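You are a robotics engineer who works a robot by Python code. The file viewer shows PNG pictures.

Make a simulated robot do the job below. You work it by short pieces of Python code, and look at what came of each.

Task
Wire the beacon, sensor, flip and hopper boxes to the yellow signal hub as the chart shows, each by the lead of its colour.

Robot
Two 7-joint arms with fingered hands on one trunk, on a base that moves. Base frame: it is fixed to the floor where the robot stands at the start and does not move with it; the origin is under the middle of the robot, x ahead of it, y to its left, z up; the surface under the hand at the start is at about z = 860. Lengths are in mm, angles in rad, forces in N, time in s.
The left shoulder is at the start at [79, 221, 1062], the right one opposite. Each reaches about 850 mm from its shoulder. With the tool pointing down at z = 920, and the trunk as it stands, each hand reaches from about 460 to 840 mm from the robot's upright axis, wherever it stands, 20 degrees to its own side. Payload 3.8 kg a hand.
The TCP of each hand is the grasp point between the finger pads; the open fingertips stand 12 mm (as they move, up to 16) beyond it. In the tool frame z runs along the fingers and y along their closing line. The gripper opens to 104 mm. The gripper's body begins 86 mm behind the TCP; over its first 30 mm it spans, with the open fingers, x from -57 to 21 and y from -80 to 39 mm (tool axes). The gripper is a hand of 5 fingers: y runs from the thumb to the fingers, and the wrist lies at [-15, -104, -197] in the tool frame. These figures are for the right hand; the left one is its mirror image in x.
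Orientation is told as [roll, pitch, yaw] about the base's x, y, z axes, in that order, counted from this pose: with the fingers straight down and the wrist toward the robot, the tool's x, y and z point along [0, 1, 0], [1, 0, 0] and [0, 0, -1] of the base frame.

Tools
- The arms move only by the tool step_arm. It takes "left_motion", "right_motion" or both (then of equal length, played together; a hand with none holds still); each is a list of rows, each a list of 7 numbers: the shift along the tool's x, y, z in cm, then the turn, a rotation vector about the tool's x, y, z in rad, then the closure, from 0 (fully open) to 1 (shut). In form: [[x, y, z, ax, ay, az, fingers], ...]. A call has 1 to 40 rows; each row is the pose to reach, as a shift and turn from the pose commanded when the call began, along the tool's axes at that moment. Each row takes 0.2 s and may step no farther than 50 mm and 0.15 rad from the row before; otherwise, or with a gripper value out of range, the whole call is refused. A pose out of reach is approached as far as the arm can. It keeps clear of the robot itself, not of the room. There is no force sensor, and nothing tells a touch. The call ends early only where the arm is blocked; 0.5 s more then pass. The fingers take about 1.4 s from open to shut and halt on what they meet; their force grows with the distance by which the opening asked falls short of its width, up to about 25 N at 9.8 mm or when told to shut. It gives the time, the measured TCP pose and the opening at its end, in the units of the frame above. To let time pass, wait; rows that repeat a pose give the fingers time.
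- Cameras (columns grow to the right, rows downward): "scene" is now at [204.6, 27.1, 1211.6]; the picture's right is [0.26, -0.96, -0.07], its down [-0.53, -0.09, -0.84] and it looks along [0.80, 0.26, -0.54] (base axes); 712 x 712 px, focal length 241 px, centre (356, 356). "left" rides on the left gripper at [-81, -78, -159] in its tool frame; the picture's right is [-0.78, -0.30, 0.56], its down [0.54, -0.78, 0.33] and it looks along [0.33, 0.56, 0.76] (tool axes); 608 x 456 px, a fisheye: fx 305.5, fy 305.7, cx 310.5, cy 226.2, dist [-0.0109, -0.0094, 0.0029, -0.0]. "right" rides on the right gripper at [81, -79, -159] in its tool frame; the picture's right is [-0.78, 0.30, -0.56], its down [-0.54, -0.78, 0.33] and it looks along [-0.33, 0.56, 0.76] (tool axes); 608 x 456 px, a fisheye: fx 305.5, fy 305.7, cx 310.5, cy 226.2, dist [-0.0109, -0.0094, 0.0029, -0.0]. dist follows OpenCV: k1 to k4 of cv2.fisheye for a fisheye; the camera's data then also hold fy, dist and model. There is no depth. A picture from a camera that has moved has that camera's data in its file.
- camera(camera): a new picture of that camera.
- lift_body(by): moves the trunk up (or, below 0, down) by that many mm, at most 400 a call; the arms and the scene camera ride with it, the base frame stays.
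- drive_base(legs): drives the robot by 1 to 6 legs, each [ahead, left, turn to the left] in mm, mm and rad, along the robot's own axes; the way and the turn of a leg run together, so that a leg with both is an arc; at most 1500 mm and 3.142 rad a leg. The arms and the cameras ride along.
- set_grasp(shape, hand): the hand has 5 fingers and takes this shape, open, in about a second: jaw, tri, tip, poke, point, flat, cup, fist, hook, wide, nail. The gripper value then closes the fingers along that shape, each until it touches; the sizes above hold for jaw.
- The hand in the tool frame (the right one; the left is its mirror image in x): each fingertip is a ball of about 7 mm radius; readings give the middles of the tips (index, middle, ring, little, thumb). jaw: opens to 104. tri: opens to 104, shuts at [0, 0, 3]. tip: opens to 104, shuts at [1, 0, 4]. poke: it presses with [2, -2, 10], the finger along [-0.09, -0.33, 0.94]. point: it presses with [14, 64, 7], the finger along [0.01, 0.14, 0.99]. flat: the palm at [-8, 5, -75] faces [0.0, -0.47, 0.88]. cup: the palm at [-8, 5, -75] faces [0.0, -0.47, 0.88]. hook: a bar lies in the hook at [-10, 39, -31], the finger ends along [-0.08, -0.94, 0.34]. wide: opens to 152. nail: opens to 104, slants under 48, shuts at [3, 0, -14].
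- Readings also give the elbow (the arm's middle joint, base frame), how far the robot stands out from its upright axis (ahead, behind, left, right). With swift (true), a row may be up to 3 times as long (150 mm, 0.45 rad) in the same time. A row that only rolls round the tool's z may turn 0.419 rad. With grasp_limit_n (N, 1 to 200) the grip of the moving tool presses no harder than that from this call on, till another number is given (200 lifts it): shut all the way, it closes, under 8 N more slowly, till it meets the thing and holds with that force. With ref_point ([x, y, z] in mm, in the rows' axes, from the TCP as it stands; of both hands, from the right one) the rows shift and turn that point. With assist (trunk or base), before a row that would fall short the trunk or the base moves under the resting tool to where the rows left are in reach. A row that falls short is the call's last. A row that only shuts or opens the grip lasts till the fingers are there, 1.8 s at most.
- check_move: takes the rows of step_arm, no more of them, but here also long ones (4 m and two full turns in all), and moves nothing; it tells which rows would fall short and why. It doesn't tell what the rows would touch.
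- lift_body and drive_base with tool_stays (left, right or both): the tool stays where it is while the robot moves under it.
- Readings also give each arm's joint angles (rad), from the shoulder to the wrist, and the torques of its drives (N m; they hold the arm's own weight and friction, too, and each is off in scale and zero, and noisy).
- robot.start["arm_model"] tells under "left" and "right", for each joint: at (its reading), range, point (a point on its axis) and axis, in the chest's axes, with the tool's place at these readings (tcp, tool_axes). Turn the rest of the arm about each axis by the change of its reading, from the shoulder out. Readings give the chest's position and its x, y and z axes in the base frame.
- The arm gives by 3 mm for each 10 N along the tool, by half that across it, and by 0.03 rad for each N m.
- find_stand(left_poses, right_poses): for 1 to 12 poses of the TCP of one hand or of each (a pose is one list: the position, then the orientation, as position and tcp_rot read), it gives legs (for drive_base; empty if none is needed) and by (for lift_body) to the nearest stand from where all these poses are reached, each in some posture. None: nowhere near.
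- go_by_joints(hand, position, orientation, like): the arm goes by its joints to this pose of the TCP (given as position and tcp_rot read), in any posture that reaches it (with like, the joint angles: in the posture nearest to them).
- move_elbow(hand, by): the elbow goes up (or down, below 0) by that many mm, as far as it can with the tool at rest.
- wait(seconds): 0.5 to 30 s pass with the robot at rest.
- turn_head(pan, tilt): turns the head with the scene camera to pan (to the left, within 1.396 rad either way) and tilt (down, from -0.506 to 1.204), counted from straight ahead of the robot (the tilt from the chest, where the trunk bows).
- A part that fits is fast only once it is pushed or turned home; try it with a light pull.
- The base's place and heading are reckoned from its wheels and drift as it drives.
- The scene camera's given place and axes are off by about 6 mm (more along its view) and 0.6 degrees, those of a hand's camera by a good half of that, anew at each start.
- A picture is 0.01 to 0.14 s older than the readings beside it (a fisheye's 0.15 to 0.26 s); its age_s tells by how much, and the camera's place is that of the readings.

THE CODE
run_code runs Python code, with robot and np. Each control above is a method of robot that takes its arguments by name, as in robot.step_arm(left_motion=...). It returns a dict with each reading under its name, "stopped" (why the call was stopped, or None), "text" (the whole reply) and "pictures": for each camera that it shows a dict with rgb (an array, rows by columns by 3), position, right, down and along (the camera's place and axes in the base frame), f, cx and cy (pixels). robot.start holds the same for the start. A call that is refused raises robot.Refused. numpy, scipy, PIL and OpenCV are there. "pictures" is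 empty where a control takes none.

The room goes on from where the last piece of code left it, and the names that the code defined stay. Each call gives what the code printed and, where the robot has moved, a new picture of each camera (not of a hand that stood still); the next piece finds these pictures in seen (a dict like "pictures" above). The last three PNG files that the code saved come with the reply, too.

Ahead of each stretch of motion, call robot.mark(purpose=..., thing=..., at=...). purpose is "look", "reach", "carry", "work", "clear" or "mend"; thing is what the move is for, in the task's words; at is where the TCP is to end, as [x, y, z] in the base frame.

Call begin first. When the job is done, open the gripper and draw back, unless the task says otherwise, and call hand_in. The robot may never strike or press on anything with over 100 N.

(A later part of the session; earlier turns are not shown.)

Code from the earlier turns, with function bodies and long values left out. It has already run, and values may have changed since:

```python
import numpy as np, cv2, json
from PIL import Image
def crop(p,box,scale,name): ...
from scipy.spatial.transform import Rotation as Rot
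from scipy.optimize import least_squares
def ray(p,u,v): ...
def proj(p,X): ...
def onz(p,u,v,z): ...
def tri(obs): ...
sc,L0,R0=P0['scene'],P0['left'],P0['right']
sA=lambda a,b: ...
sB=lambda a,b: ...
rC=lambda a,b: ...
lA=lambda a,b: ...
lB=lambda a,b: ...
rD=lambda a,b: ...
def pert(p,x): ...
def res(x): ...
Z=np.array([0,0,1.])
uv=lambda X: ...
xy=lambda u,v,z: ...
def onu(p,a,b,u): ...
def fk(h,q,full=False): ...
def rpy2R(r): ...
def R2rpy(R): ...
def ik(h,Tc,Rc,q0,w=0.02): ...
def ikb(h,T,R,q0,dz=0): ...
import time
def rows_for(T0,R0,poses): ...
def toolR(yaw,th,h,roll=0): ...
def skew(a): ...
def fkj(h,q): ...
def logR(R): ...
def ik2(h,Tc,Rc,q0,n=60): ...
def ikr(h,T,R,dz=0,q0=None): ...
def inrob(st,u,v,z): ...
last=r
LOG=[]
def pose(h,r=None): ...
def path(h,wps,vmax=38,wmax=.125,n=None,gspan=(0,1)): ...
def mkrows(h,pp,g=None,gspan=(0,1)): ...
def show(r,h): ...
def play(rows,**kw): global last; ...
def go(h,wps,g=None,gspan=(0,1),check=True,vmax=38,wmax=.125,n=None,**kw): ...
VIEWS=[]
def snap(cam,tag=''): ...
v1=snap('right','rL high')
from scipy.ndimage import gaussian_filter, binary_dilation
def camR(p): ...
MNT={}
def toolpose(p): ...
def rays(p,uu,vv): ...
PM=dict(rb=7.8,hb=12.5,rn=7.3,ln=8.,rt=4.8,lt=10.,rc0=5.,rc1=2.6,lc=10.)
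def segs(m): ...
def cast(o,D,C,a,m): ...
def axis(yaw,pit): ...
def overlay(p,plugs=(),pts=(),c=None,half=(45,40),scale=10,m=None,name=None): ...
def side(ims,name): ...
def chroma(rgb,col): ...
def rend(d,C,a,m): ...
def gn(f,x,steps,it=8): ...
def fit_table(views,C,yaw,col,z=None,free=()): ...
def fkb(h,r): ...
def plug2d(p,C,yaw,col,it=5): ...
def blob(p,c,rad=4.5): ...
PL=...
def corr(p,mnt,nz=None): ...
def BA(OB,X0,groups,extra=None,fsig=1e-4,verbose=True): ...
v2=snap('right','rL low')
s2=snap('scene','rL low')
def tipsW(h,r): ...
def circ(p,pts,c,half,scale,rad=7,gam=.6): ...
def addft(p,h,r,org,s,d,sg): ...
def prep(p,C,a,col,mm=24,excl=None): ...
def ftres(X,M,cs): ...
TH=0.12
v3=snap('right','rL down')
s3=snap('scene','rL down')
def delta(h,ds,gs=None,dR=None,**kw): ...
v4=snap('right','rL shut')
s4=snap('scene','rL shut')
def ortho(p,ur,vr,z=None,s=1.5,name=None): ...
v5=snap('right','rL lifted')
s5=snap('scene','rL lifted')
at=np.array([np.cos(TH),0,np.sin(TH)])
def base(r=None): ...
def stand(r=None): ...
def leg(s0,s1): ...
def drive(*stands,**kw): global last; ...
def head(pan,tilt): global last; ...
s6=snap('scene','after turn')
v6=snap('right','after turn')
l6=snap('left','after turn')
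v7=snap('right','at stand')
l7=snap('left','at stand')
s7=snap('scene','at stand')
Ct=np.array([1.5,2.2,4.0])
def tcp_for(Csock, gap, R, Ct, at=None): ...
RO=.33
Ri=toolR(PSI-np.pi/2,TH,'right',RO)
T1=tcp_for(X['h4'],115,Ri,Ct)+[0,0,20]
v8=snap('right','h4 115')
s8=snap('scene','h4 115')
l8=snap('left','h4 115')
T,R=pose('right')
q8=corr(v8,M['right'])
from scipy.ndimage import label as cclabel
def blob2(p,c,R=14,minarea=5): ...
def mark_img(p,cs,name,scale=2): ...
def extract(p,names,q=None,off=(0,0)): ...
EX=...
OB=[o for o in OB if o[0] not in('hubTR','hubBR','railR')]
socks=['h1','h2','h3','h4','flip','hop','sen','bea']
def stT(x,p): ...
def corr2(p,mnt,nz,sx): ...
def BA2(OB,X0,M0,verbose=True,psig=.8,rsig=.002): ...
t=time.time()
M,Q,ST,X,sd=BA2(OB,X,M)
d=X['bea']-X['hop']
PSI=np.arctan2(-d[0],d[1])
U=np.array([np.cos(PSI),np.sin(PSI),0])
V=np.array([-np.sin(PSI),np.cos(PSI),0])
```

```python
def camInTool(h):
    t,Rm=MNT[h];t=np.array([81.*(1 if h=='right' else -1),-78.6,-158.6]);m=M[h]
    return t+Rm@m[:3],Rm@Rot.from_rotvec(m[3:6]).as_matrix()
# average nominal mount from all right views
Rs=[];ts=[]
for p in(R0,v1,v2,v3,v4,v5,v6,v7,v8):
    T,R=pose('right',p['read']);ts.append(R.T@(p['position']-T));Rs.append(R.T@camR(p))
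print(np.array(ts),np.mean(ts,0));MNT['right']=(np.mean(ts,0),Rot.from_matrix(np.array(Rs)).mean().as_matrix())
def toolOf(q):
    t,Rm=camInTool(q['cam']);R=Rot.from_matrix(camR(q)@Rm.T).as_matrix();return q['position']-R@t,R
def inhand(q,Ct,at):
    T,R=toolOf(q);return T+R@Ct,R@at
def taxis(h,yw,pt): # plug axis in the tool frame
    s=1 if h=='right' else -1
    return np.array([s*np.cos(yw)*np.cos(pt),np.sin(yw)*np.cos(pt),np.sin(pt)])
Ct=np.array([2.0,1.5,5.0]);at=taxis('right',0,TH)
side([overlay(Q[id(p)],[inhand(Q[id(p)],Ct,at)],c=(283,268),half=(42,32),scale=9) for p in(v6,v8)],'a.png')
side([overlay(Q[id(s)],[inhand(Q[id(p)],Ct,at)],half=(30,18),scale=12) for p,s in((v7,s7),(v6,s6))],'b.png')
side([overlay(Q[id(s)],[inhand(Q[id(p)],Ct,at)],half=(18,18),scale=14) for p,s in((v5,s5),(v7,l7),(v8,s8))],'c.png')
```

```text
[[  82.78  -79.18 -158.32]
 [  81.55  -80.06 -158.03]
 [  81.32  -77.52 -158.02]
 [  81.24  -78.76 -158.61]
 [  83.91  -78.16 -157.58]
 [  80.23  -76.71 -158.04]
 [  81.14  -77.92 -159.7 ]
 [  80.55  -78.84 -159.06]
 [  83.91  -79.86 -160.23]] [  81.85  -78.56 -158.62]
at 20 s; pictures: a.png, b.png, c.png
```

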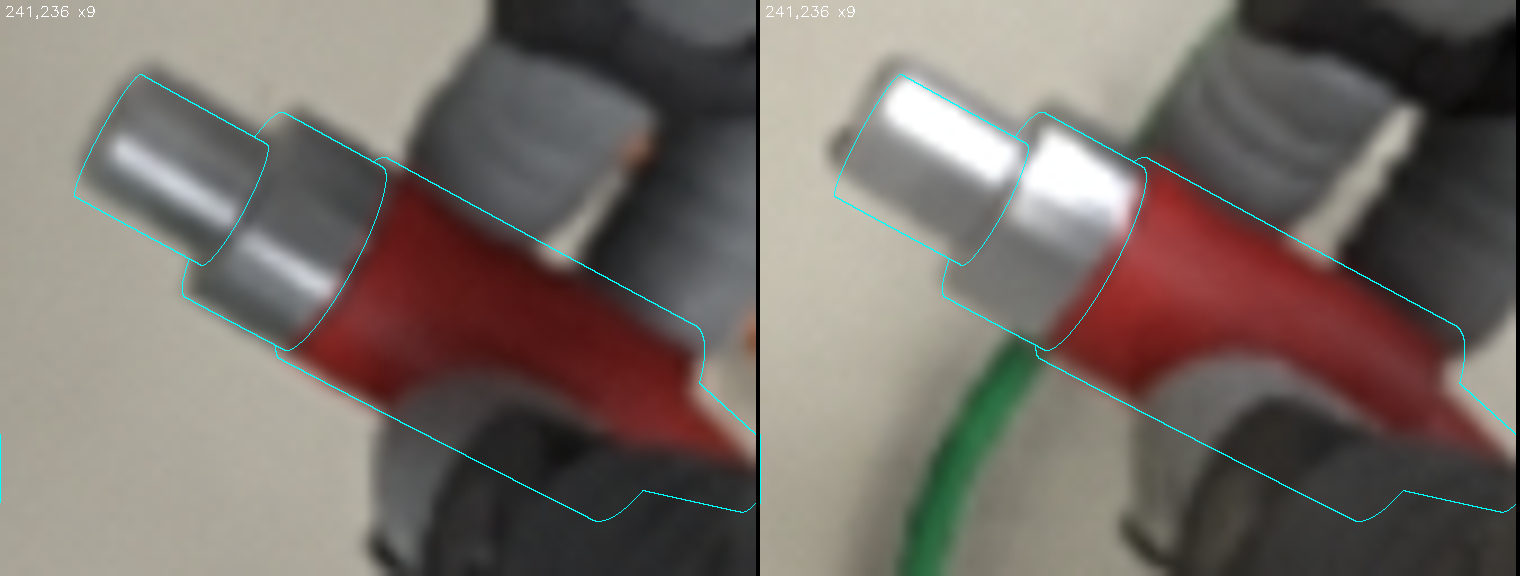

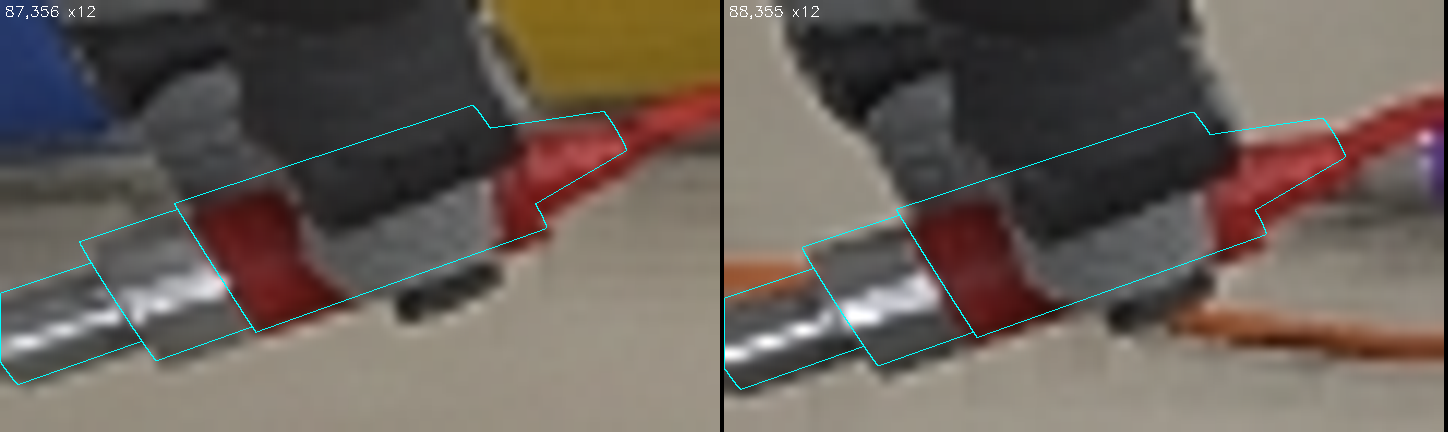

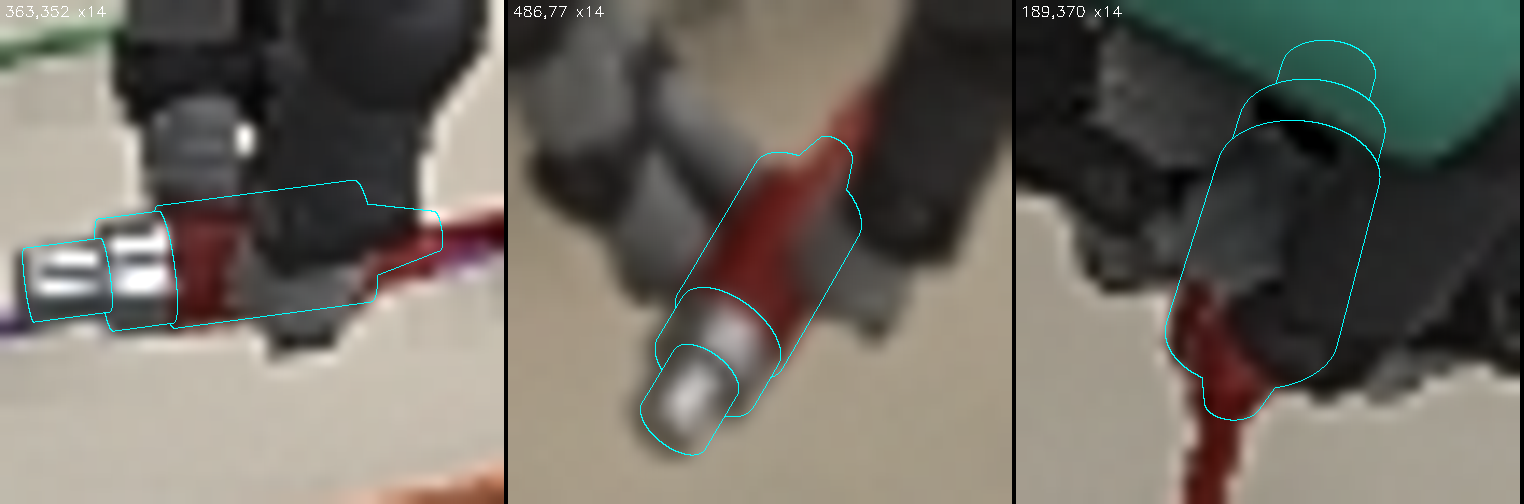

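```python
from scipy.ndimage import map_coordinates
def contour(q,C,a,m,parts):
    o=q['position'];w=o-C;wp=w-(w@a)*a;dd=np.linalg.norm(wp);e1=wp/dd;e2=np.cross(a,e1);hb,ln,lt=m['hb'],m['ln'],m['lt'];out=[]
    def sidep(s,r,sg,dr=0):
        c=r/dd;n=c*e1+sg*np.sqrt(1-c*c)*e2;return C+s*a+r*n,a+dr*n
    def arc(s,r,near,angs):
        for t in angs: yield C+s*a+r*(near*np.cos(t)*e1+np.sin(t)*e2),-near*np.sin(t)*e1+np.cos(t)*e2
    for pt in parts:
        nm=pt[0]
        if nm in('nose','nut','body','cone'):
            for sg in pt[1]:
                for f in np.linspace(*(pt[2] if len(pt)>2 else (.2,.8)),4):
                    if nm=='nose': out.append(sidep(hb+ln+f*lt,m['rt'],sg))
                    if nm=='nut': out.append(sidep(hb+f*ln,m['rn'],sg))
                    if nm=='body': out.append(sidep(-hb+2*f*hb,m['rb'],sg))
                    if nm=='cone': out.append(sidep(-hb-f*m['lc'],m['rc0']+f*(m['rc1']-m['rc0']),sg,(m['rc0']-m['rc1'])/m['lc']))
        if nm=='tip': out+=list(arc(hb+ln+lt,m['rt']-.5,-1 if (w@a)>hb+ln+lt else 1,np.linspace(-.8,.8,5)))
        if nm=='ring': out+=list(arc(hb,m['rn'],1,np.linspace(-1,1,7)))
    P=np.array([x[0] for x in out]);Tn=np.array([x[1] for x in out]);p0=proj(q,P);t=proj(q,P+.1*Tn)-p0;t/=np.linalg.norm(t,axis=1)[:,None]
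    return p0,np.stack([-t[:,1],t[:,0]],1),[pt[0] for pt in parts for _ in range({'tip':5,'ring':7}.get(pt[0]) or 4*len(pt[1]))]
def edges(q,p0,n,names,col,rng):
    im=np.minimum(q['rgb'].astype(float),np.array([200,200,200.]));ts=np.arange(-rng-1,rng+1.01,.1);out=[];ch=chroma(q['rgb'],col)
    for c,nn,nm in zip(p0,n,names):
        tt=np.array([-nn[1],nn[0]]);pts=c+ts[:,None,None]*nn+np.array([-.7,0,.7])[None,:,None]*tt-.5
        chans=[ch] if nm in('ring','body','cone') else [im[...,i] for i in range(3)]
        pr=np.array([map_coordinates(x,[pts[...,1],pts[...,0]],order=1).mean(1) for x in chans])
        g=np.linalg.norm(gaussian_filter(pr,(0,5),order=(0,1)),axis=0)*10;gw=g*np.exp(-.5*(ts/(1.2*rng))**2);gw[:10]=gw[-10:]=0;i=gw.argmax()
        j=max(i-6,0)+g[max(i-6,0):i+7].argmax();out.append((c+ts[j]*nn,min(g[j]/np.sqrt(len(chans))/14,1)*(10<j<len(ts)-11)))
    return np.array([o[0] for o in out]),np.array([o[1] for o in out])
def fit_hand(h,col,items,x0,sig,free=(),it=4,m=None):
    """items: (hand view, view, parts); x: Ct(3), yaw, pitch in the tool frame"""
    m=dict(m or PM);x=np.r_[x0,[m[k] for k in free]];xp=x.copy();sg=np.r_[sig,[1.]*len(free)]
    def cont(x,qh,q,parts):
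        mm=dict(m);mm.update(zip(free,x[5:]));return contour(q,*inhand(qh,x[:3],taxis(h,x[3],x[4])),mm,parts)
    for k in range(it):
        E=[]
        for qh,q,parts in items:
            p0,n,nm=cont(x,qh,q,parts);E.append(edges(q,p0,n,nm,col,3. if k==0 else 1.8))
        def f(x):
            r=[]
            for (qh,q,parts),(e,w) in zip(items,E):
                p0,n,nm=cont(x,qh,q,parts);r.append(((p0-e)*n).sum(1)*w/.35)
            return np.concatenate(r+[(x-xp)/sg])
        s=least_squares(f,x,loss='soft_l1',x_scale=np.r_[1,1,1,.03,.03,[1]*len(free)]);x=s.x
    m.update(zip(free,x[5:]));return x[:5],m,np.sqrt(np.diag(np.linalg.inv(s.jac.T@s.jac))),np.sqrt(np.mean(s.fun**2))
PM.update(rb=7.6,rn=7.6,rt=5.)
HP=[('nose',(1,-1)),('nut',(1,-1)),('tip',),('ring',)]
SP=[('nose',(1,-1)),('nut',(1,-1)),('tip',),('ring',),('cone',(1,-1),(.2,.9))]
q=lambda p:Q[id(p)]
items=[(q(v6),q(v6),HP+[('body',(1,-1),(.8,.95))]),(q(v7),q(v7),HP),(q(v7),q(s7),SP),(q(v6),q(s6),SP),(q(v5),q(s5),HP[:2]+HP[3:]),(q(v7),q(l7),HP[:3])]
xh,m,sdh,e=fit_hand('right','r',items,[2,1.5,5.3,0,.09],[3,3,3,.1,.1],free=('rt','rn','ln','lt','rc0','rc1'))
print(np.round(xh,3).tolist(),{k:round(float(v),2) for k,v in m.items()},sdh.round(3).tolist(),e)
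ih=lambda p,x=None,h='right':inhand(q(p),(xh if x is None else x)[:3],taxis(h,*(xh if x is None else x)[3:5]))
side([overlay(q(p),[ih(p)],c=(283,268),half=(42,32),scale=9,m=m) for p in(v6,v8)],'a.png')
side([overlay(q(s),[ih(p)],half=(34,18),scale=11,m=m) for p,s in((v7,s7),(v6,s6))],'b.png')
side([overlay(q(s),[ih(p)],half=(18,18),scale=14,m=m) for p,s in((v5,s5),(v7,l7),(v8,s8))],'c.png')
```

```text
[1.218, 1.699, 6.858, 0.064, 0.131] {'rb': 7.6, 'hb': 13.0, 'rn': 7.72, 'ln': 8.55, 'rt': 4.89, 'lt': 10.55, 'rc0': 5.12, 'rc1': 2.61, 'lc': 10.0} [0.082, 0.185, 0.175, 0.009, 0.008, 0.054, 0.053, 0.867, 0.867, 0.315, 0.257] 1.047245556052931
at 20 s; pictures: a.png, b.png, c.png
```

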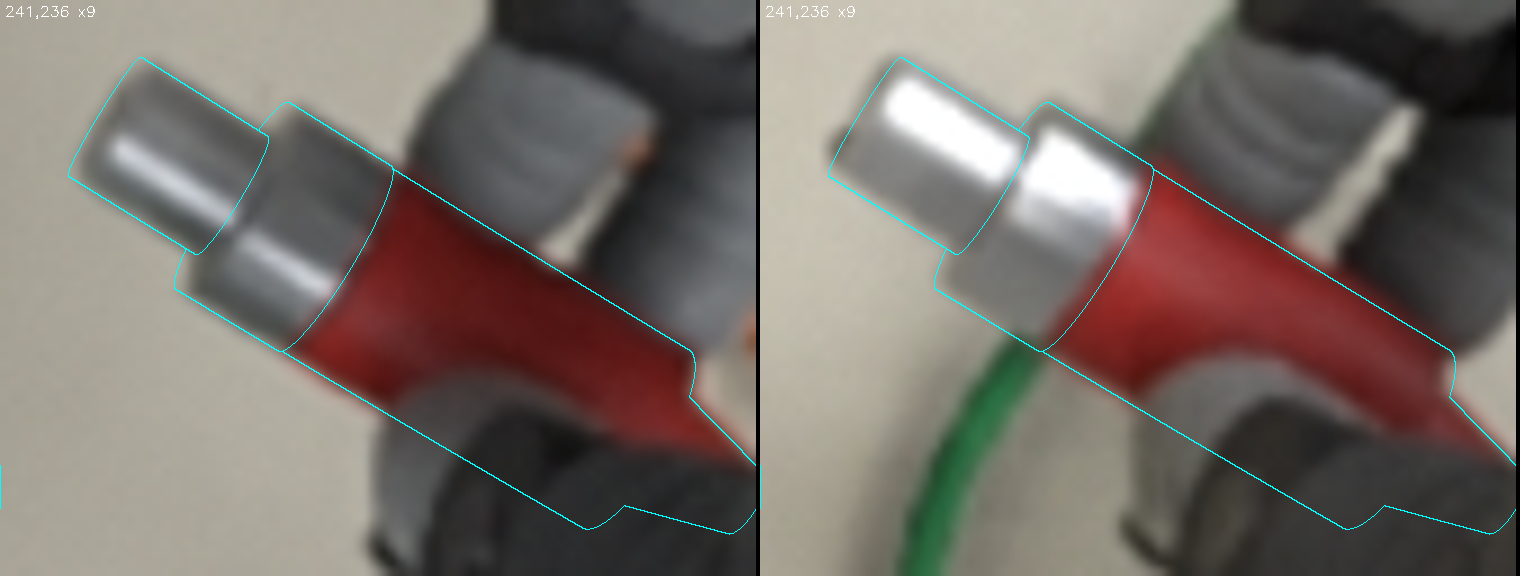

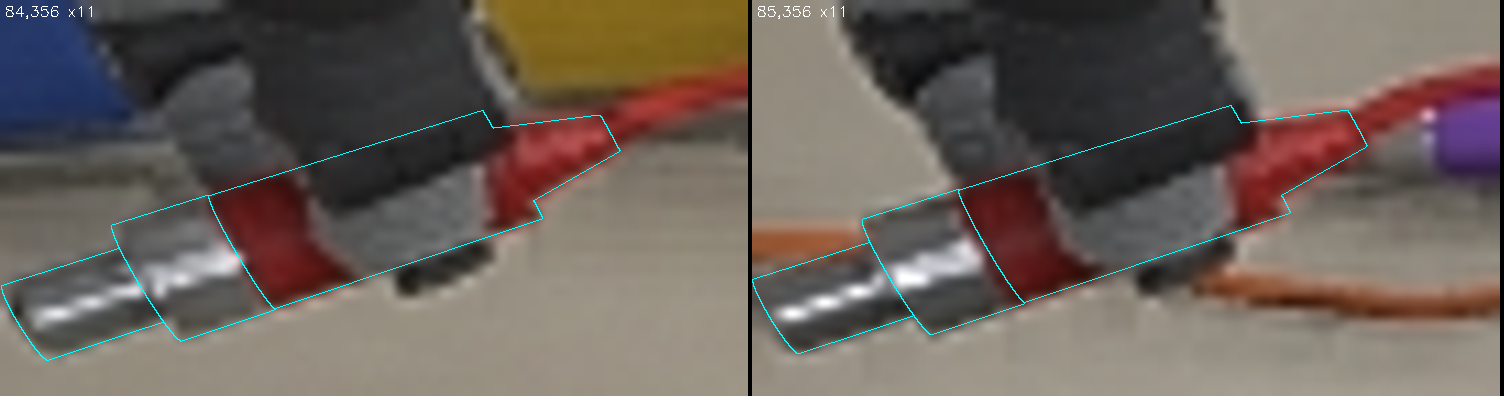

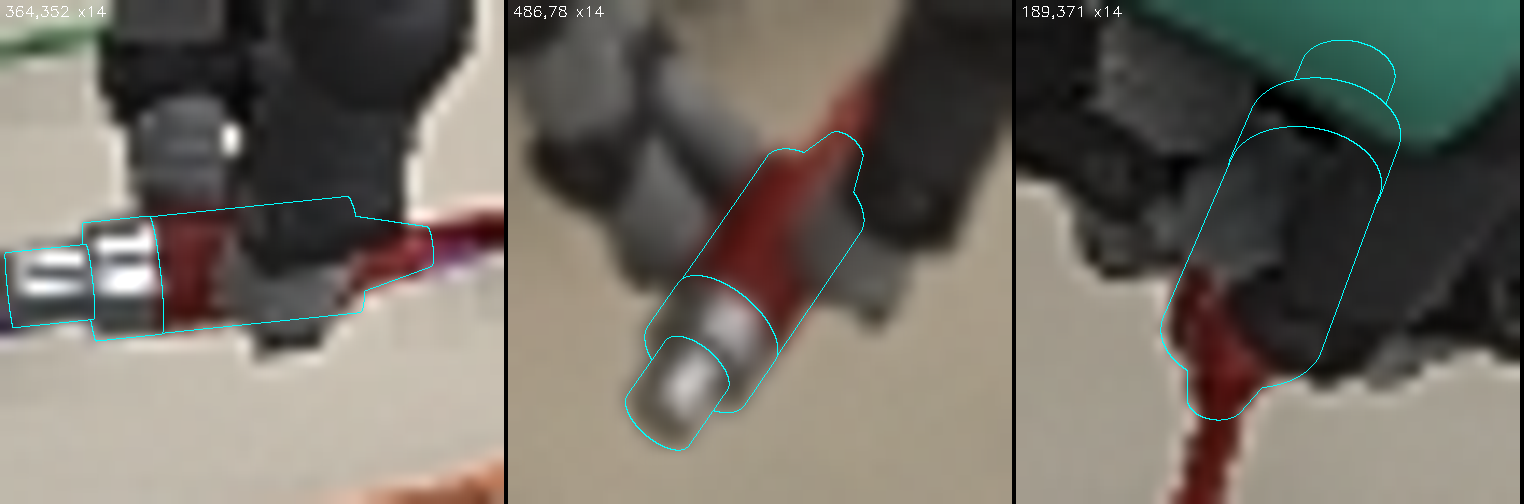

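```python
PM.update(rb=7.6,rn=7.6,rt=4.85,ln=8.3,lt=10.5)
LN=PM['hb']+PM['ln']+PM['lt']
for r_ in LOG[-8:]: print(r_['t'],r_['right_width'],[r_['right_fingertips'][i] for i in(0,1,4)])
x8,_,sd8,e=fit_hand('right','r',[(q(v8),q(v8),HP+[('body',(1,-1),(.8,.95))]),(q(v8),q(s8),[('cone',(1,-1),(.5,1.))])],xh,[.6,.6,.6,.03,.03])
print(np.round(x8,3).tolist(),sd8.round(3).tolist(),e)
def nose_state(qq,x,sock,h='right'):
    C_,a_=inhand(qq,x[:3],taxis(h,x[3],x[4]));n=C_+LN*a_
    print('nose-socket (u,v,z)',uv(n-X[sock]),'axis',np.round(uv(a_),3).tolist());return n,a_
n,a_=nose_state(q(v8),x8,'h4');nose_state(q(v8),xh,'h4')
ortho(q(s8),(490,960),(-690,290),s=1.4,name='a.png')
overlay(q(v8),pts=[X['h4'],X['h3']],c=(100,195),half=(40,45),scale=10,name='b.png');
```

```text
4.8 35.4 [[7.6, 25.4, 3.4], [-8.9, 24.0, 4.7], [0.0, -25.4, 3.3]]
6.3 35.4 [[7.6, 25.4, 3.4], [-8.9, 24.0, 4.7], [0.0, -25.4, 3.3]]
7.6 20.3 [[7.5, 15.1, 3.5], [-9.2, 14.7, 2.2], [1.1, -9.7, 0.7]]
9.4 13.0 [[9.4, 12.8, 3.9], [-7.7, 12.4, 3.9], [1.2, -10.2, 1.4]]
11.8 11.0 [[7.9, 14.0, 3.7], [-7.6, 13.8, 2.9], [1.4, -9.8, 1.7]]
13.3 11.0 [[7.9, 14.0, 3.7], [-7.6, 13.8, 2.9], [1.4, -9.8, 1.7]]
16.0 10.8 [[9.1, 14.4, 4.6], [-7.8, 12.6, 4.6], [1.4, -9.8, 1.7]]
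20.4 11.3 [[9.1, 14.4, 4.6], [-7.8, 12.6, 4.6], [2.4, -8.9, 2.0]]
[1.894, 1.949, 6.567, 0.055, 0.128] [0.238, 0.161, 0.391, 0.008, 0.018] 1.62061130998512
nose-socket (u,v,z) [-111.79   -3.27   16.23] axis [0.998, -0.055, -0.025]
nose-socket (u,v,z) [-112.44   -3.14   15.78] axis [0.998, -0.063, -0.031]
at 20 s; pictures: a.png, b.png
```

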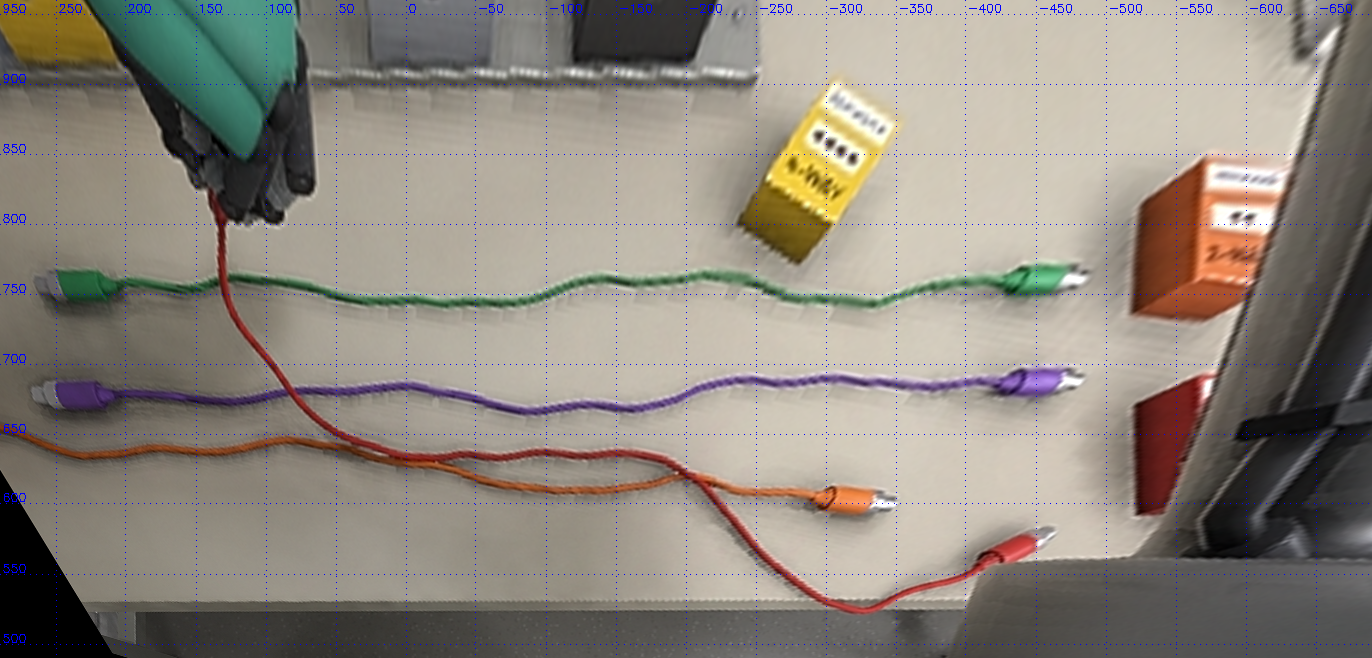

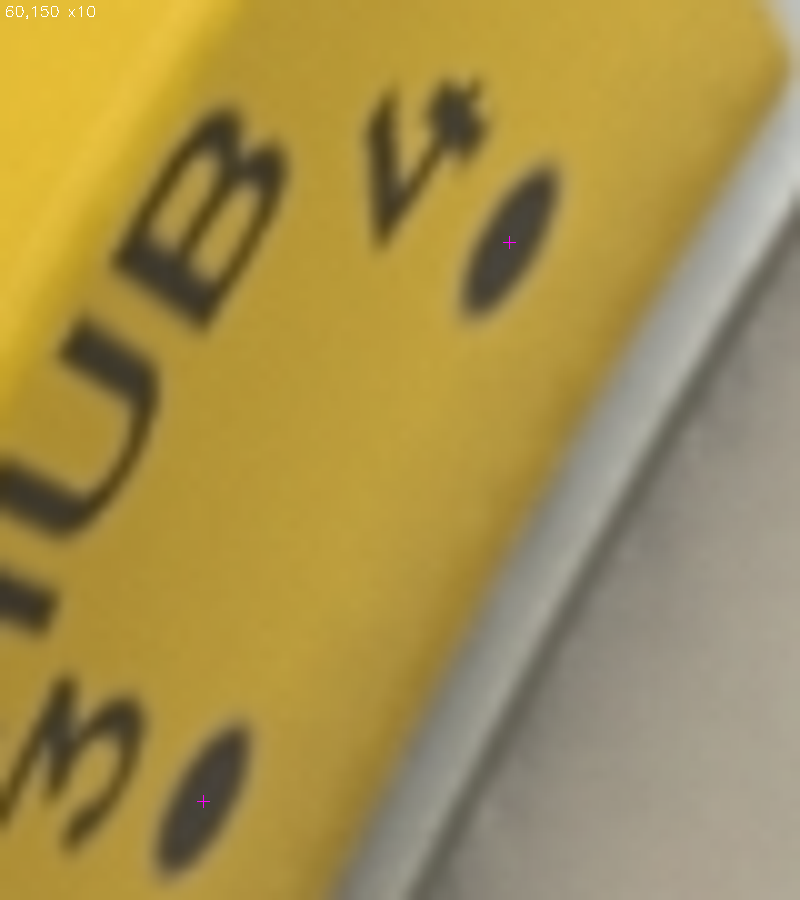

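```python
CURST=2; EST={}; ST=[np.array(s) for s in ST]
def pose(h,r=None):
    if r is not None: return np.array(r[h+'_position'],float),rpy2R(r[h+'_tcp_rot'])
    if h in EST and EST[h][0] is last: return EST[h][1],EST[h][2]
    p=snap(h); T,R=toolOf(Q[id(p)]); EST[h]=(last,T,R); return T,R
def snap(cam,tag=''):
    r=robot.camera(camera=cam); p=dict(r['pictures'][cam]); p['tag']=tag;p['cam']=cam
    for k in ('position','right','down','along'): p[k]=np.array(p[k],float)
    p['read']=last; p['st']=CURST; VIEWS.append(p); Q[id(p)]=corr2(p,M[cam],np.zeros(6),ST[CURST]); return p
def sigof(k,p): return .35 if k in('hop','sen') else (.2 if k not in PL else (.3 if p['cam']=='scene' else .45))
def localize(p,e,psig=.55,rsig=.0013,add=True):
    ks=list(e);Xa=np.array([X[k] for k in ks]);c=np.array([e[k] for k in ks]);sg=np.array([sigof(k,p) for k in ks])[:,None]*1.3
    f=lambda x:np.r_[((proj(corr2(p,M[p['cam']],x,ST[p['st']]),Xa)-c)/sg).ravel(),x[:3]/psig,x[3:]/rsig]
    s=least_squares(f,np.zeros(6),x_scale=[1,1,1,.003,.003,.003],loss='soft_l1',f_scale=2);qq=corr2(p,M[p['cam']],s.x,ST[p['st']]);Q[id(p)]=qq
    print('loc',s.x[:3],s.x[3:]*57.3,'res',dict(zip(ks,(proj(qq,Xa)-c).round(1).tolist())))
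    if add: OB.extend((k,p,e[k],sigof(k,p)) for k in ks)
    if p['cam']!='scene' and p['read'] is last: EST[p['cam']]=(last,)+toolOf(qq)
    return qq
def aligned(h,x,R):
    a_=R@taxis(h,x[3],x[4]);w=np.cross(a_,U);return Rot.from_rotvec(w/np.linalg.norm(w)*np.arctan2(np.linalg.norm(w),a_@U)).as_matrix()@R
def tcp_at(h,x,R,sock,gap,off=(0,0)):
    return X[sock]-gap*U+off[0]*V+off[1]*Z-R@(x[:3]+LN*taxis(h,x[3],x[4]))
EST['right']=(last,)+toolOf(q(v8))
xr=(x8+xh)/2
Ri=aligned('right',xr,pose('right')[1])
r=go('right',[(tcp_at('right',xr,Ri,'h4',58),Ri)],vmax=20)
v9=snap('right','h4 58');s9=snap('scene','h4 58')
e9=extract(v9,['gL','h2','h3','h4','flip'],q=q(v9));mark_img(v9,e9,'a.png');
```

```text
t 21.8 stopped None right [709.3, 400.4, 913.5] [0.15, 0.327, -1.125] w 11.9 tips [[8.1, 14.2, 3.8], [-7.8, 12.6, 4.6], [2.4, -8.9, 2.0]] q [2.117, 0.199, -1.803, 1.311, -1.463, 1.751, -0.288] elbow [659.4, 86.2, 1147.8]
h4 58 right {'gL': [-0.6, -0.4], 'h2': [0.3, -0.5], 'h3': [0.2, -0.2], 'h4': [-0.1, 0.2], 'flip': [-0.3, 0.4]}
at 22 s; pictures: scene, right, a.png
```

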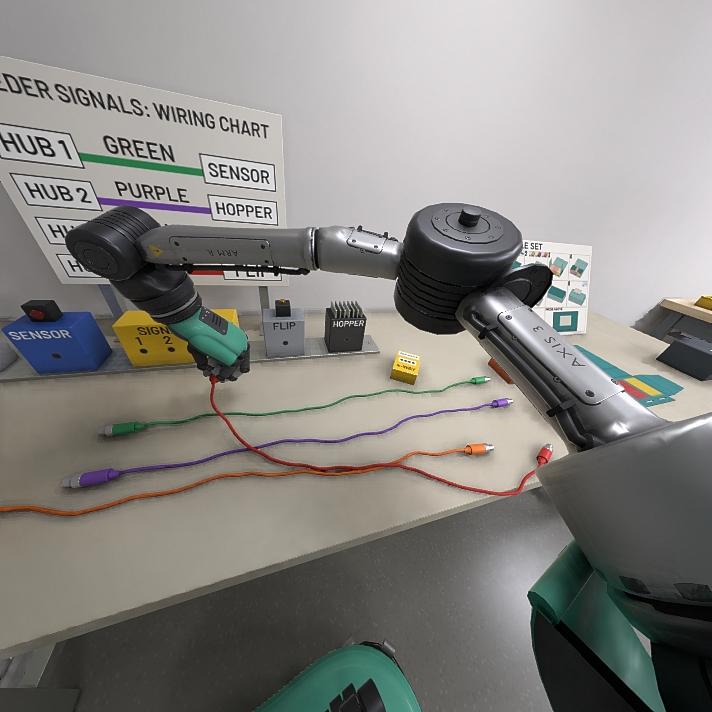

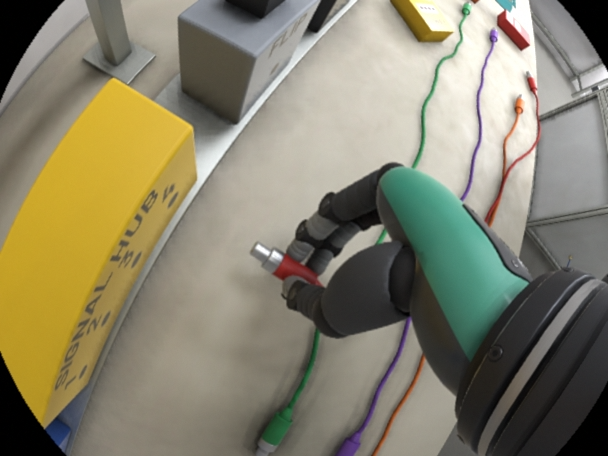

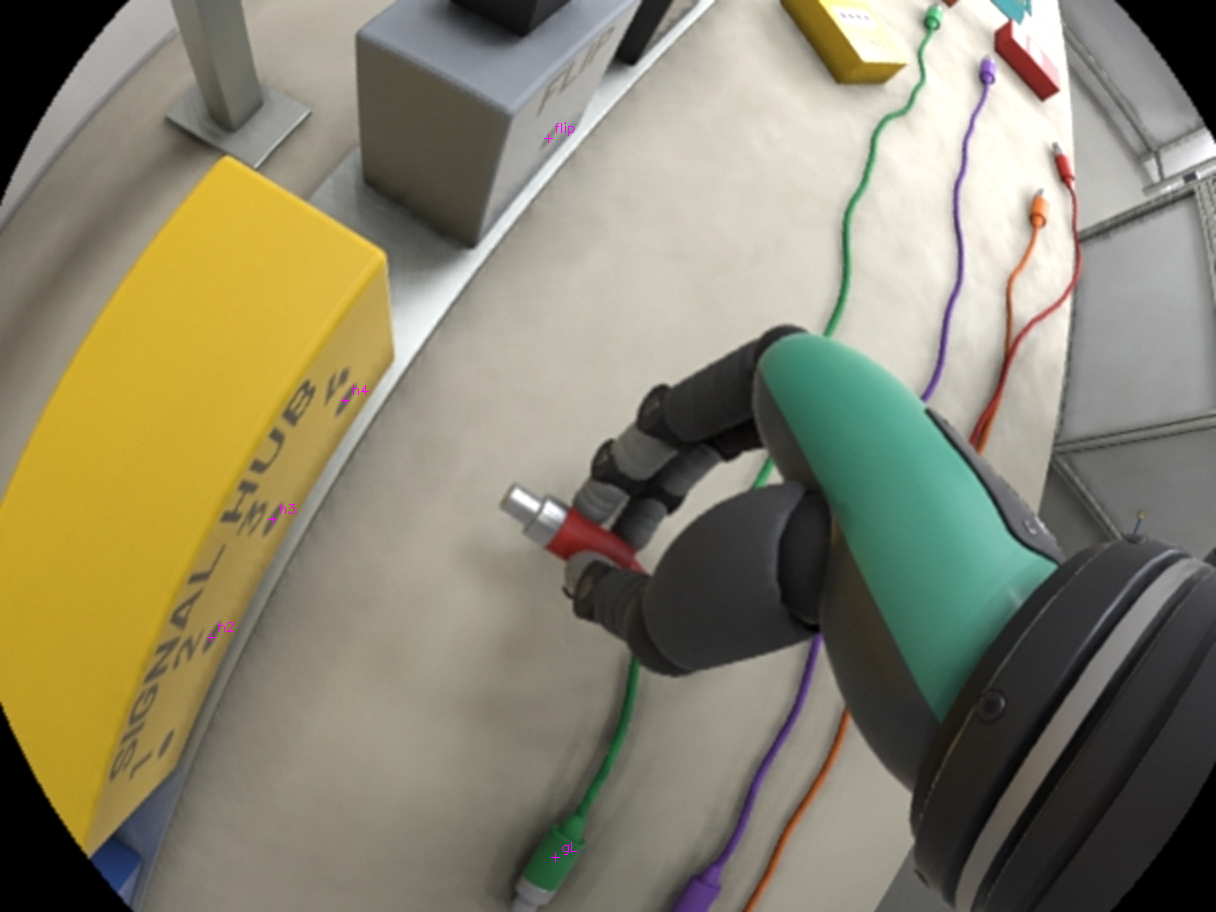

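```python
e9.update(extract(v9,['h1'],q=q(v9)))
localize(v9,e9);localize(s9,extract(s9,['gL','gR','pR','sen','h1','h2','flip','hop'],q=q(s9)))
x9,_,sd9,e=fit_hand('right','r',[(q(v9),q(v9),HP+[('body',(1,-1),(.8,.95))]),(q(v9),q(s9),[('cone',(1,-1),(.5,1.))])],xr,[.6,.6,.6,.03,.03])
print(np.round(x9,3).tolist(),sd9.round(3).tolist(),e)
nose_state(q(v9),x9,'h4');nose_state(q(v9),xr,'h4')
side([overlay(q(v9),[ih(v9,x9)],c=(283,268),half=(42,32),scale=9),overlay(q(s9),[ih(v9,x9)],half=(20,20),scale=14)],'a.png')
```

```text
h4 58 right {'h1': [0.6, -0.8]}
loc [-0.13 -0.07  0.91] [ 0.03  0.01 -0.  ] res {'gL': [0.3, -0.3], 'h2': [-0.0, 0.0], 'h3': [0.0, 0.0], 'h4': [0.1, -0.1], 'flip': [-0.0, 0.0], 'h1': [-0.3, 0.2]}
h4 58 scene {'gL': [-0.2, 0.6], 'gR': [-0.0, 0.2], 'pR': [-0.1, 0.2], 'sen': [-0.7, 0.3], 'h1': [-0.1, 0.3], 'h2': [-0.1, 0.2], 'flip': [-0.0, 0.2], 'hop': [-0.0, 0.2]}
loc [0.21 0.13 0.07] [ 0.   -0.03 -0.02] res {'gL': [0.0, -0.2], 'gR': [0.0, -0.0], 'pR': [0.1, 0.0], 'sen': [0.4, 0.0], 'h1': [-0.1, -0.0], 'h2': [-0.1, 0.0], 'flip': [-0.1, -0.0], 'hop': [-0.0, 0.0]}
[1.593, 2.499, 6.905, 0.054, 0.117] [0.16, 0.153, 0.383, 0.008, 0.014] 1.3060210392264686
nose-socket (u,v,z) [-59.45  -1.55   0.85] axis [1.0, -0.003, 0.014]
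nose-socket (u,v,z) [-59.55  -1.02   0.83] axis [1.0, -0.004, 0.001]
at 22 s; pictures: a.png
```

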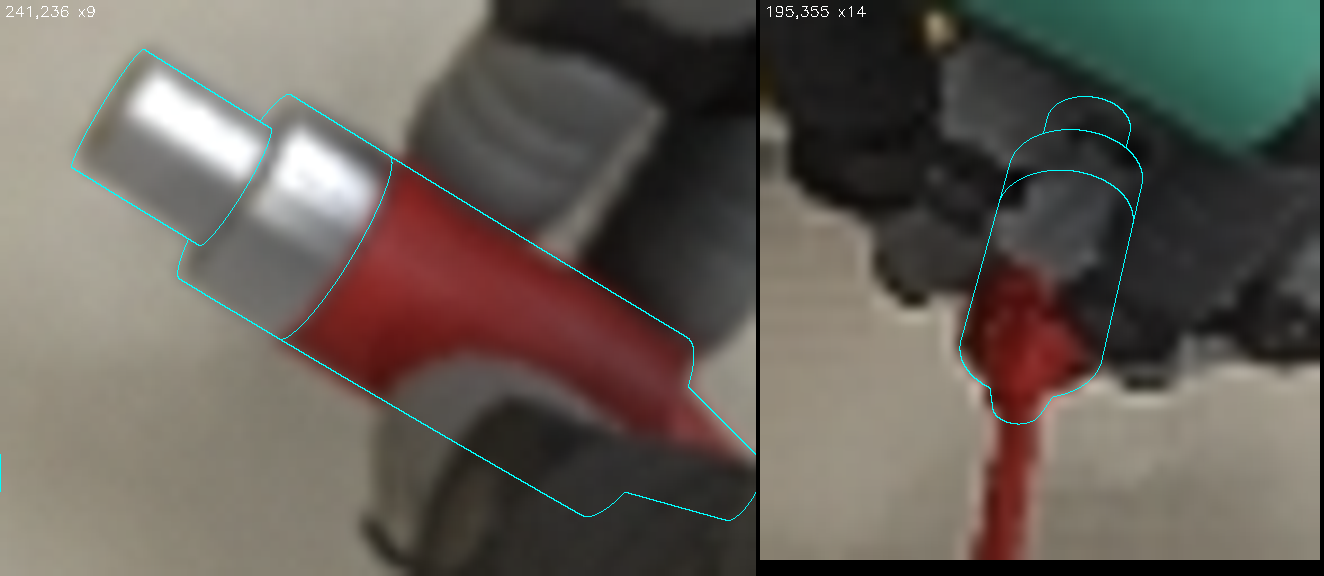

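```python
xr=.6*x9+.4*xr
Ri=aligned('right',xr,pose('right')[1])
r=go('right',[(tcp_at('right',xr,Ri,'h4',4),Ri)],vmax=18)
v10=snap('right','h4 4');s10=snap('scene','h4 4')
nose_state(q(v10),xr,'h4')
e10=extract(v10,['gL','gR','pR'],q=q(v10))
localize(v10,e10,add=False);localize(s10,extract(s10,['gL','gR','pR','sen','h1','h2','flip','hop'],q=q(s10)))
nose_state(q(v10),xr,'h4')
side([overlay(q(v10),[ih(v10,xr)],pts=[X['h4']],c=(283,268),half=(42,32),scale=9),overlay(q(s10),[ih(v10,xr)],pts=[X['h4']],half=(20,20),scale=14)],'a.png')
```

```text
t 23.3 stopped None right [761.1, 422.5, 912.8] [0.138, 0.328, -1.131] w 11.9 tips [[8.1, 14.2, 3.8], [-7.8, 12.6, 4.6], [2.4, -8.9, 2.0]] q [2.07, 0.093, -1.82, 0.988, -1.497, 1.742, -0.504] elbow [640.7, 113.5, 1131.3]
nose-socket (u,v,z) [-4.08 -0.43 -1.88] axis [1.0, -0.001, -0.003]
h4 4 right {'gL': [-2.3, -0.8], 'gR': [-1.6, -1.2], 'pR': [-1.4, -1.3]}
loc [-1.3  -0.54  0.31] [-0.05  0.08 -0.08] res {'gL': [0.7, 0.0], 'gR': [0.4, 0.3], 'pR': [0.3, 0.5]}
h4 4 scene {'gL': [-0.4, 0.5], 'gR': [3.3, -1.4], 'pR': [-1.8, 2.3], 'sen': [-0.8, 0.3], 'h1': [-0.1, 0.3], 'h2': [-0.1, 0.2], 'flip': [-0.1, 0.3], 'hop': [-0.0, 0.2]}
loc [0.34 0.08 0.1 ] [-0.01 -0.03 -0.01] res {'gL': [0.1, -0.1], 'gR': [-3.3, 1.7], 'pR': [1.8, -2.0], 'sen': [0.5, -0.0], 'h1': [-0.1, -0.0], 'h2': [-0.1, 0.0], 'flip': [-0.0, -0.0], 'hop': [-0.0, 0.1]}
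nose-socket (u,v,z) [-5.84 -0.45 -1.53] axis [1.0, -0.003, -0.004]
at 23 s; pictures: scene, right, a.png
```

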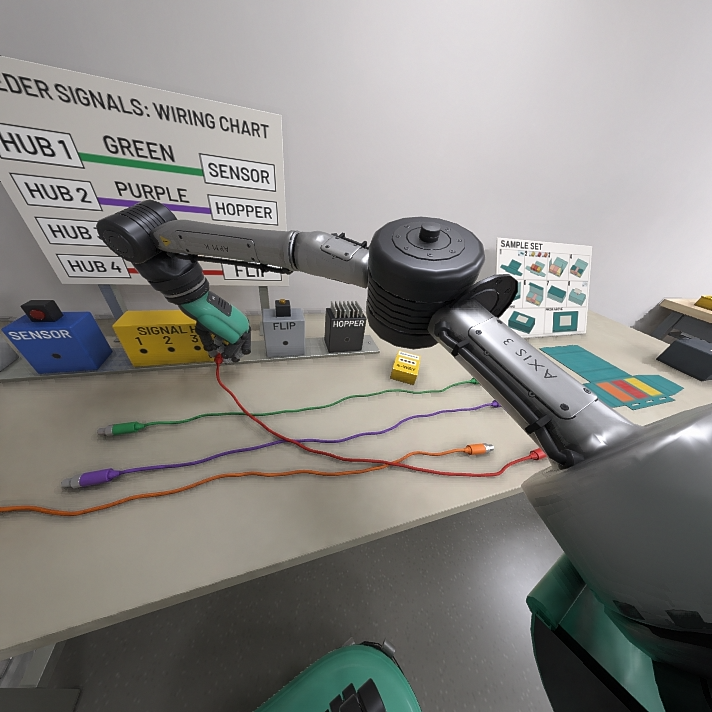

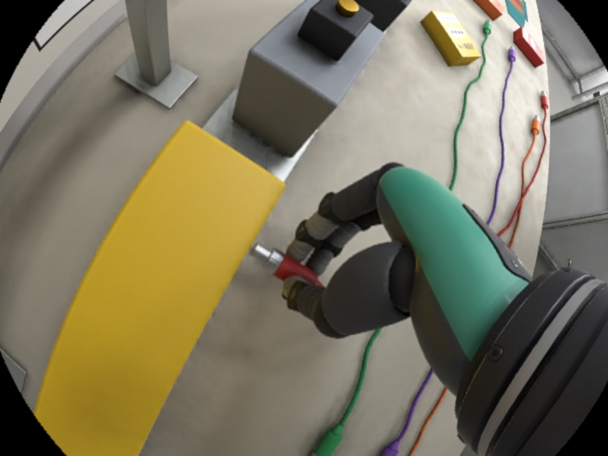

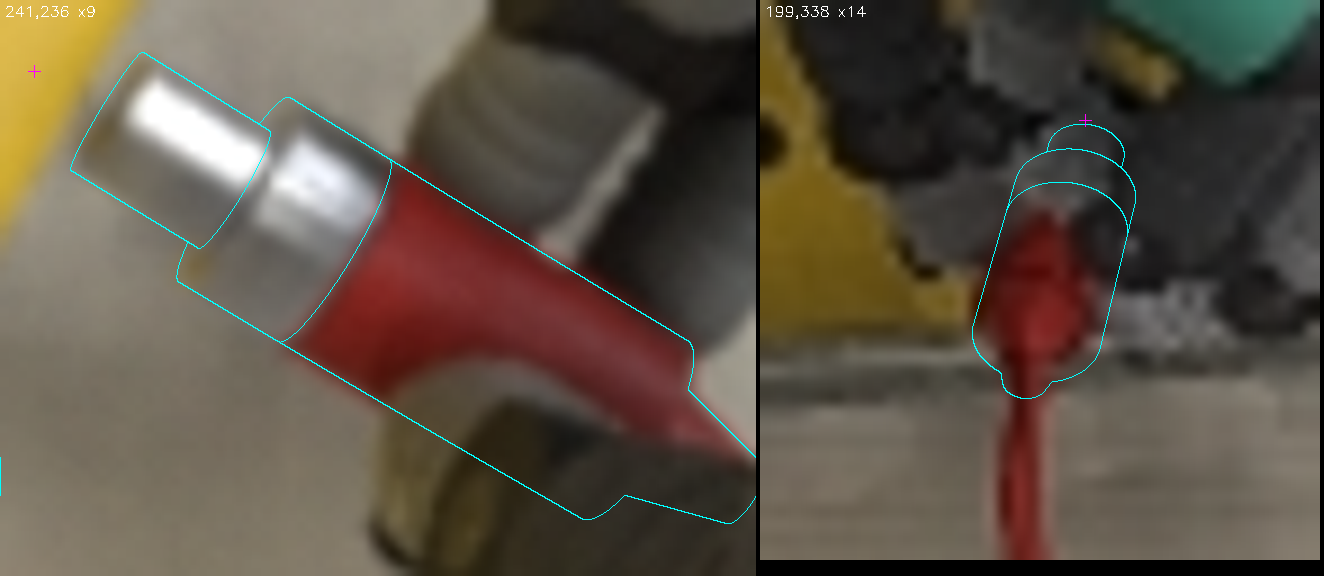

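```python
OB=[o for o in OB if not(o[1] is s10 and o[0] in('gR','pR'))]
localize(s10,extract(s10,['gL','sen','h1','h2','flip','hop'],q=corr2(s10,M['scene'],np.zeros(6),ST[2])),add=False)
UF=float(np.mean([X[k]@U for k in socks]))
# box: [u front, u back, v right, v left, z top, edge radius]
BOX={'hub':np.array([UF,UF+56,79,267,958,1.5])}
def boxedges(qq,b,n=14):
    uf,ub,vr,vl,zt,r=b;o=uv(qq['position']);out=[]
    fr={'f':o[0]<uf,'b':o[0]>ub,'r':o[1]<vr,'l':o[1]>vl,'t':o[2]>zt}
    E={'ft':((uf+r,vr+6,zt-r),(uf+r,vl-6,zt-r),(-1,0,1)),'bt':((ub-r,vr+6,zt-r),(ub-r,vl-6,zt-r),(1,0,1)),'rt':((uf+6,vr+r,zt-r),(ub-6,vr+r,zt-r),(0,-1,1)),'lt':((uf+6,vl-r,zt-r),(ub-6,vl-r,zt-r),(0,1,1)),
       'fr':((uf+r,vr+r,875),(uf+r,vr+r,zt-6),(-1,-1,0)),'fl':((uf+r,vl-r,875),(uf+r,vl-r,zt-6),(-1,1,0)),'br':((ub-r,vr+r,875),(ub-r,vr+r,zt-6),(1,-1,0)),'bl':((ub-r,vl-r,875),(ub-r,vl-r,zt-6),(1,1,0))}
    return E,[k for k in E if fr[k[0]]!=fr[k[1]]]
def boxpts(qq,b,ks=None,n=12):
    E,sil=boxedges(qq,b);ks=ks or sil;P=[];Tn=[]
    for k in ks:
        A,B,nn=[xy(*x) for x in E[k]];d=(B-A)/np.linalg.norm(B-A);m=np.cross(d,A-qq['position']);m/=np.linalg.norm(m);m*=np.sign(m@nn)
        P.append(A+np.linspace(0,1,n)[:,None]*(B-A)+b[5]*m);Tn.append(np.tile(np.r_[d,m],(n,1)))
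    P=np.vstack(P);Tn=np.vstack(Tn);p0=proj(qq,P);t=proj(qq,P+.1*Tn[:,:3])-p0;t/=np.linalg.norm(t,axis=1)[:,None];nn=np.stack([-t[:,1],t[:,0]],1)
    nn*=np.sign(((proj(qq,P+.1*Tn[:,3:])-p0)*nn).sum(1))[:,None]
    return p0,nn,ks
HANDMASK={}
def handmask(p):
    m=np.zeros(p['rgb'].shape[:2],np.uint8)
    if p['cam']!='scene':
        poly=np.array([(243,240),(285,225),(300,195),(330,180),(385,152),(425,160),(535,255),(608,260),(608,456),(440,456),(440,385),(400,330),(325,362),(268,335),(268,290),(243,265)])
        if p['cam']=='left': poly[:,0]=618-poly[:,0]
        cv2.fillPoly(m,[poly],1);yy,xx=np.mgrid[:456,:608];m[np.hypot(xx-310,yy-226)>308]=1
    return m>0
def boxmeas(qq,b,rng=4.,kind='hub'):
    p0,nn,ks=boxpts(qq,b);f=qq['rgb'].astype(float);ts=np.arange(-rng-2,rng+2.01,.1);hm=handmask(qq);H,W=hm.shape;E=[];Wt=[]
    chans=[f[...,0]-f[...,2]] if kind=='hub' else [f[...,i] for i in range(3)]
    for c,n_ in zip(p0,nn):
        if not(8<c[0]<W-8 and 8<c[1]<H-8) or hm[int(c[1]),int(c[0])]: E.append(c);Wt.append(0);continue
        pts=c+ts[:,None,None]*n_+np.array([-1.5,-.75,0,.75,1.5])[None,:,None]*np.array([-n_[1],n_[0]])-.5
        pr=np.array([map_coordinates(x,[pts[...,1],pts[...,0]],order=3 if False else 1).mean(1) for x in chans])
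        g=gaussian_filter(pr,(0,7),order=(0,1))*10;g=-g[0] if kind=='hub' else np.linalg.norm(g,axis=0)/1.7;i=20+g[20:-20].argmax()
        lum=map_coordinates(f.mean(-1),[pts[[5,-5],2,1],pts[[5,-5],2,0]],order=1)
        E.append(c+ts[i]*n_);Wt.append(float(20<i<len(ts)-21 and g[i]>(14 if kind=='hub' else 7) and (kind!='hub' or lum.min()>60)))
    return np.array(E),np.array(Wt),ks
def fitbox(name,qs,sig=(.2,10,10,10,10,1.),it=3):
    b=BOX[name].copy();b0=b.copy()
    for k in range(it):
        ms=[boxmeas(qq,b,[7,3,2][min(k,2)],name) for qq in qs]
        def f(x):
            r=[]
            for qq,(e,w,ks) in zip(qs,ms):
                p0,nn,_=boxpts(qq,x,ks);r.append(((p0-e)*nn).sum(1)*w/.3)
            return np.concatenate(r+[(x-b0)/np.array(sig)])
        s=least_squares(f,b,loss='cauchy');b=s.x
    BOX[name]=b;print(name,b,'sd',np.sqrt(np.diag(np.linalg.inv(s.jac.T@s.jac))),'n',[int(m[1].sum()) for m in ms],'med res px',np.median(np.abs(s.fun[s.fun!=0]))*.3)
def drawbox(qq,name,fn=None,scale=2):
    e,w,ks=boxmeas(qq,BOX[name],2,name);p0,nn,_=boxpts(qq,BOX[name]);im=cv2.resize(qq['rgb'],None,fx=scale,fy=scale,interpolation=cv2.INTER_CUBIC)
    for a_,b_,w_ in zip(p0,e,w): cv2.circle(im,(int(a_[0]*scale),int(a_[1]*scale)),2,(255,0,255) if w_ else (0,0,255),-1)
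    if fn: Image.fromarray(im).save(fn)
    return im
fitbox('hub',[q(p) for p in(v8,v9,v7,v6,s7,s5,L0,R0)])
def locbox(p,name,e=None,psig=.55,rsig=.0013):
    x=np.zeros(6);e=e or {};ks_=list(e);Xa=np.array([X[k] for k in ks_]).reshape(-1,3);c=np.array([e[k] for k in ks_]).reshape(-1,2);sg=np.array([sigof(k,p)*1.3 for k in ks_]).reshape(-1,1)
    cq=lambda x:corr2(p,M[p['cam']],x,ST[p['st']]);names=[name] if isinstance(name,str) else name
    for k in range(3):
        ms=[boxmeas(cq(x),BOX[nm],[5,2.5,2][k],nm) for nm in names]
        def f(x):
            r=[((proj(cq(x),Xa)-c)/sg).ravel(),x[:3]/psig,x[3:]/rsig]
            for nm,(E,w,ks) in zip(names,ms): p0,nn,_=boxpts(cq(x),BOX[nm],ks);r.append(((p0-E)*nn).sum(1)*w/.7)
            return np.concatenate(r)
        s=least_squares(f,x,x_scale=[1,1,1,.003,.003,.003],loss='soft_l1');x=s.x
    qq=cq(x);Q[id(p)]=qq;rr=s.fun[2*len(ks_)+6:];print('locbox',uv(x[:3]),x[3:]*57.3,'n',[int(m[1].sum()) for m in ms],'rms px',np.sqrt(np.mean(rr[rr!=0]**2)).round(2)*.7)
    if p['cam']!='scene' and p['read'] is last: EST[p['cam']]=(last,)+toolOf(qq)
    return qq
locbox(v10,'hub');nose_state(q(v10),xr,'h4')
side([drawbox(q(v9),'hub',scale=1.3),drawbox(q(v10),'hub',scale=1.3)],'a.png')
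overlay(q(s10),[ih(v10,xr)],pts=[X['h4'],X['h3']],half=(28,20),scale=14,name='b.png');
```

```text
h4 4 scene {'gL': [-0.4, 0.5], 'sen': [-0.8, 0.3], 'h1': [-0.1, 0.3], 'h2': [-0.1, 0.2], 'flip': [-0.1, 0.3], 'hop': [-0.0, 0.2]}
loc [0.28 0.1  0.03] [ 0.   -0.03 -0.02] res {'gL': [0.1, -0.1], 'sen': [0.4, 0.0], 'h1': [-0.1, -0.0], 'h2': [-0.1, 0.0], 'flip': [-0.0, -0.0], 'hop': [-0.1, 0.0]}
hub [900.84 960.97  77.84 267.6  961.43   3.37] sd [0.16 0.23 0.13 0.13 0.18 0.52] n [29, 37, 17, 49, 23, 48, 34, 16] med res px 0.10466557555661934
locbox [-2.35 -0.34  1.18] [-0.01  0.02 -0.05] n [30] rms px 0.175
nose-socket (u,v,z) [-6.54 -0.75 -0.68] axis [1.0, -0.002, -0.003]
at 23 s; pictures: a.png, b.png
```

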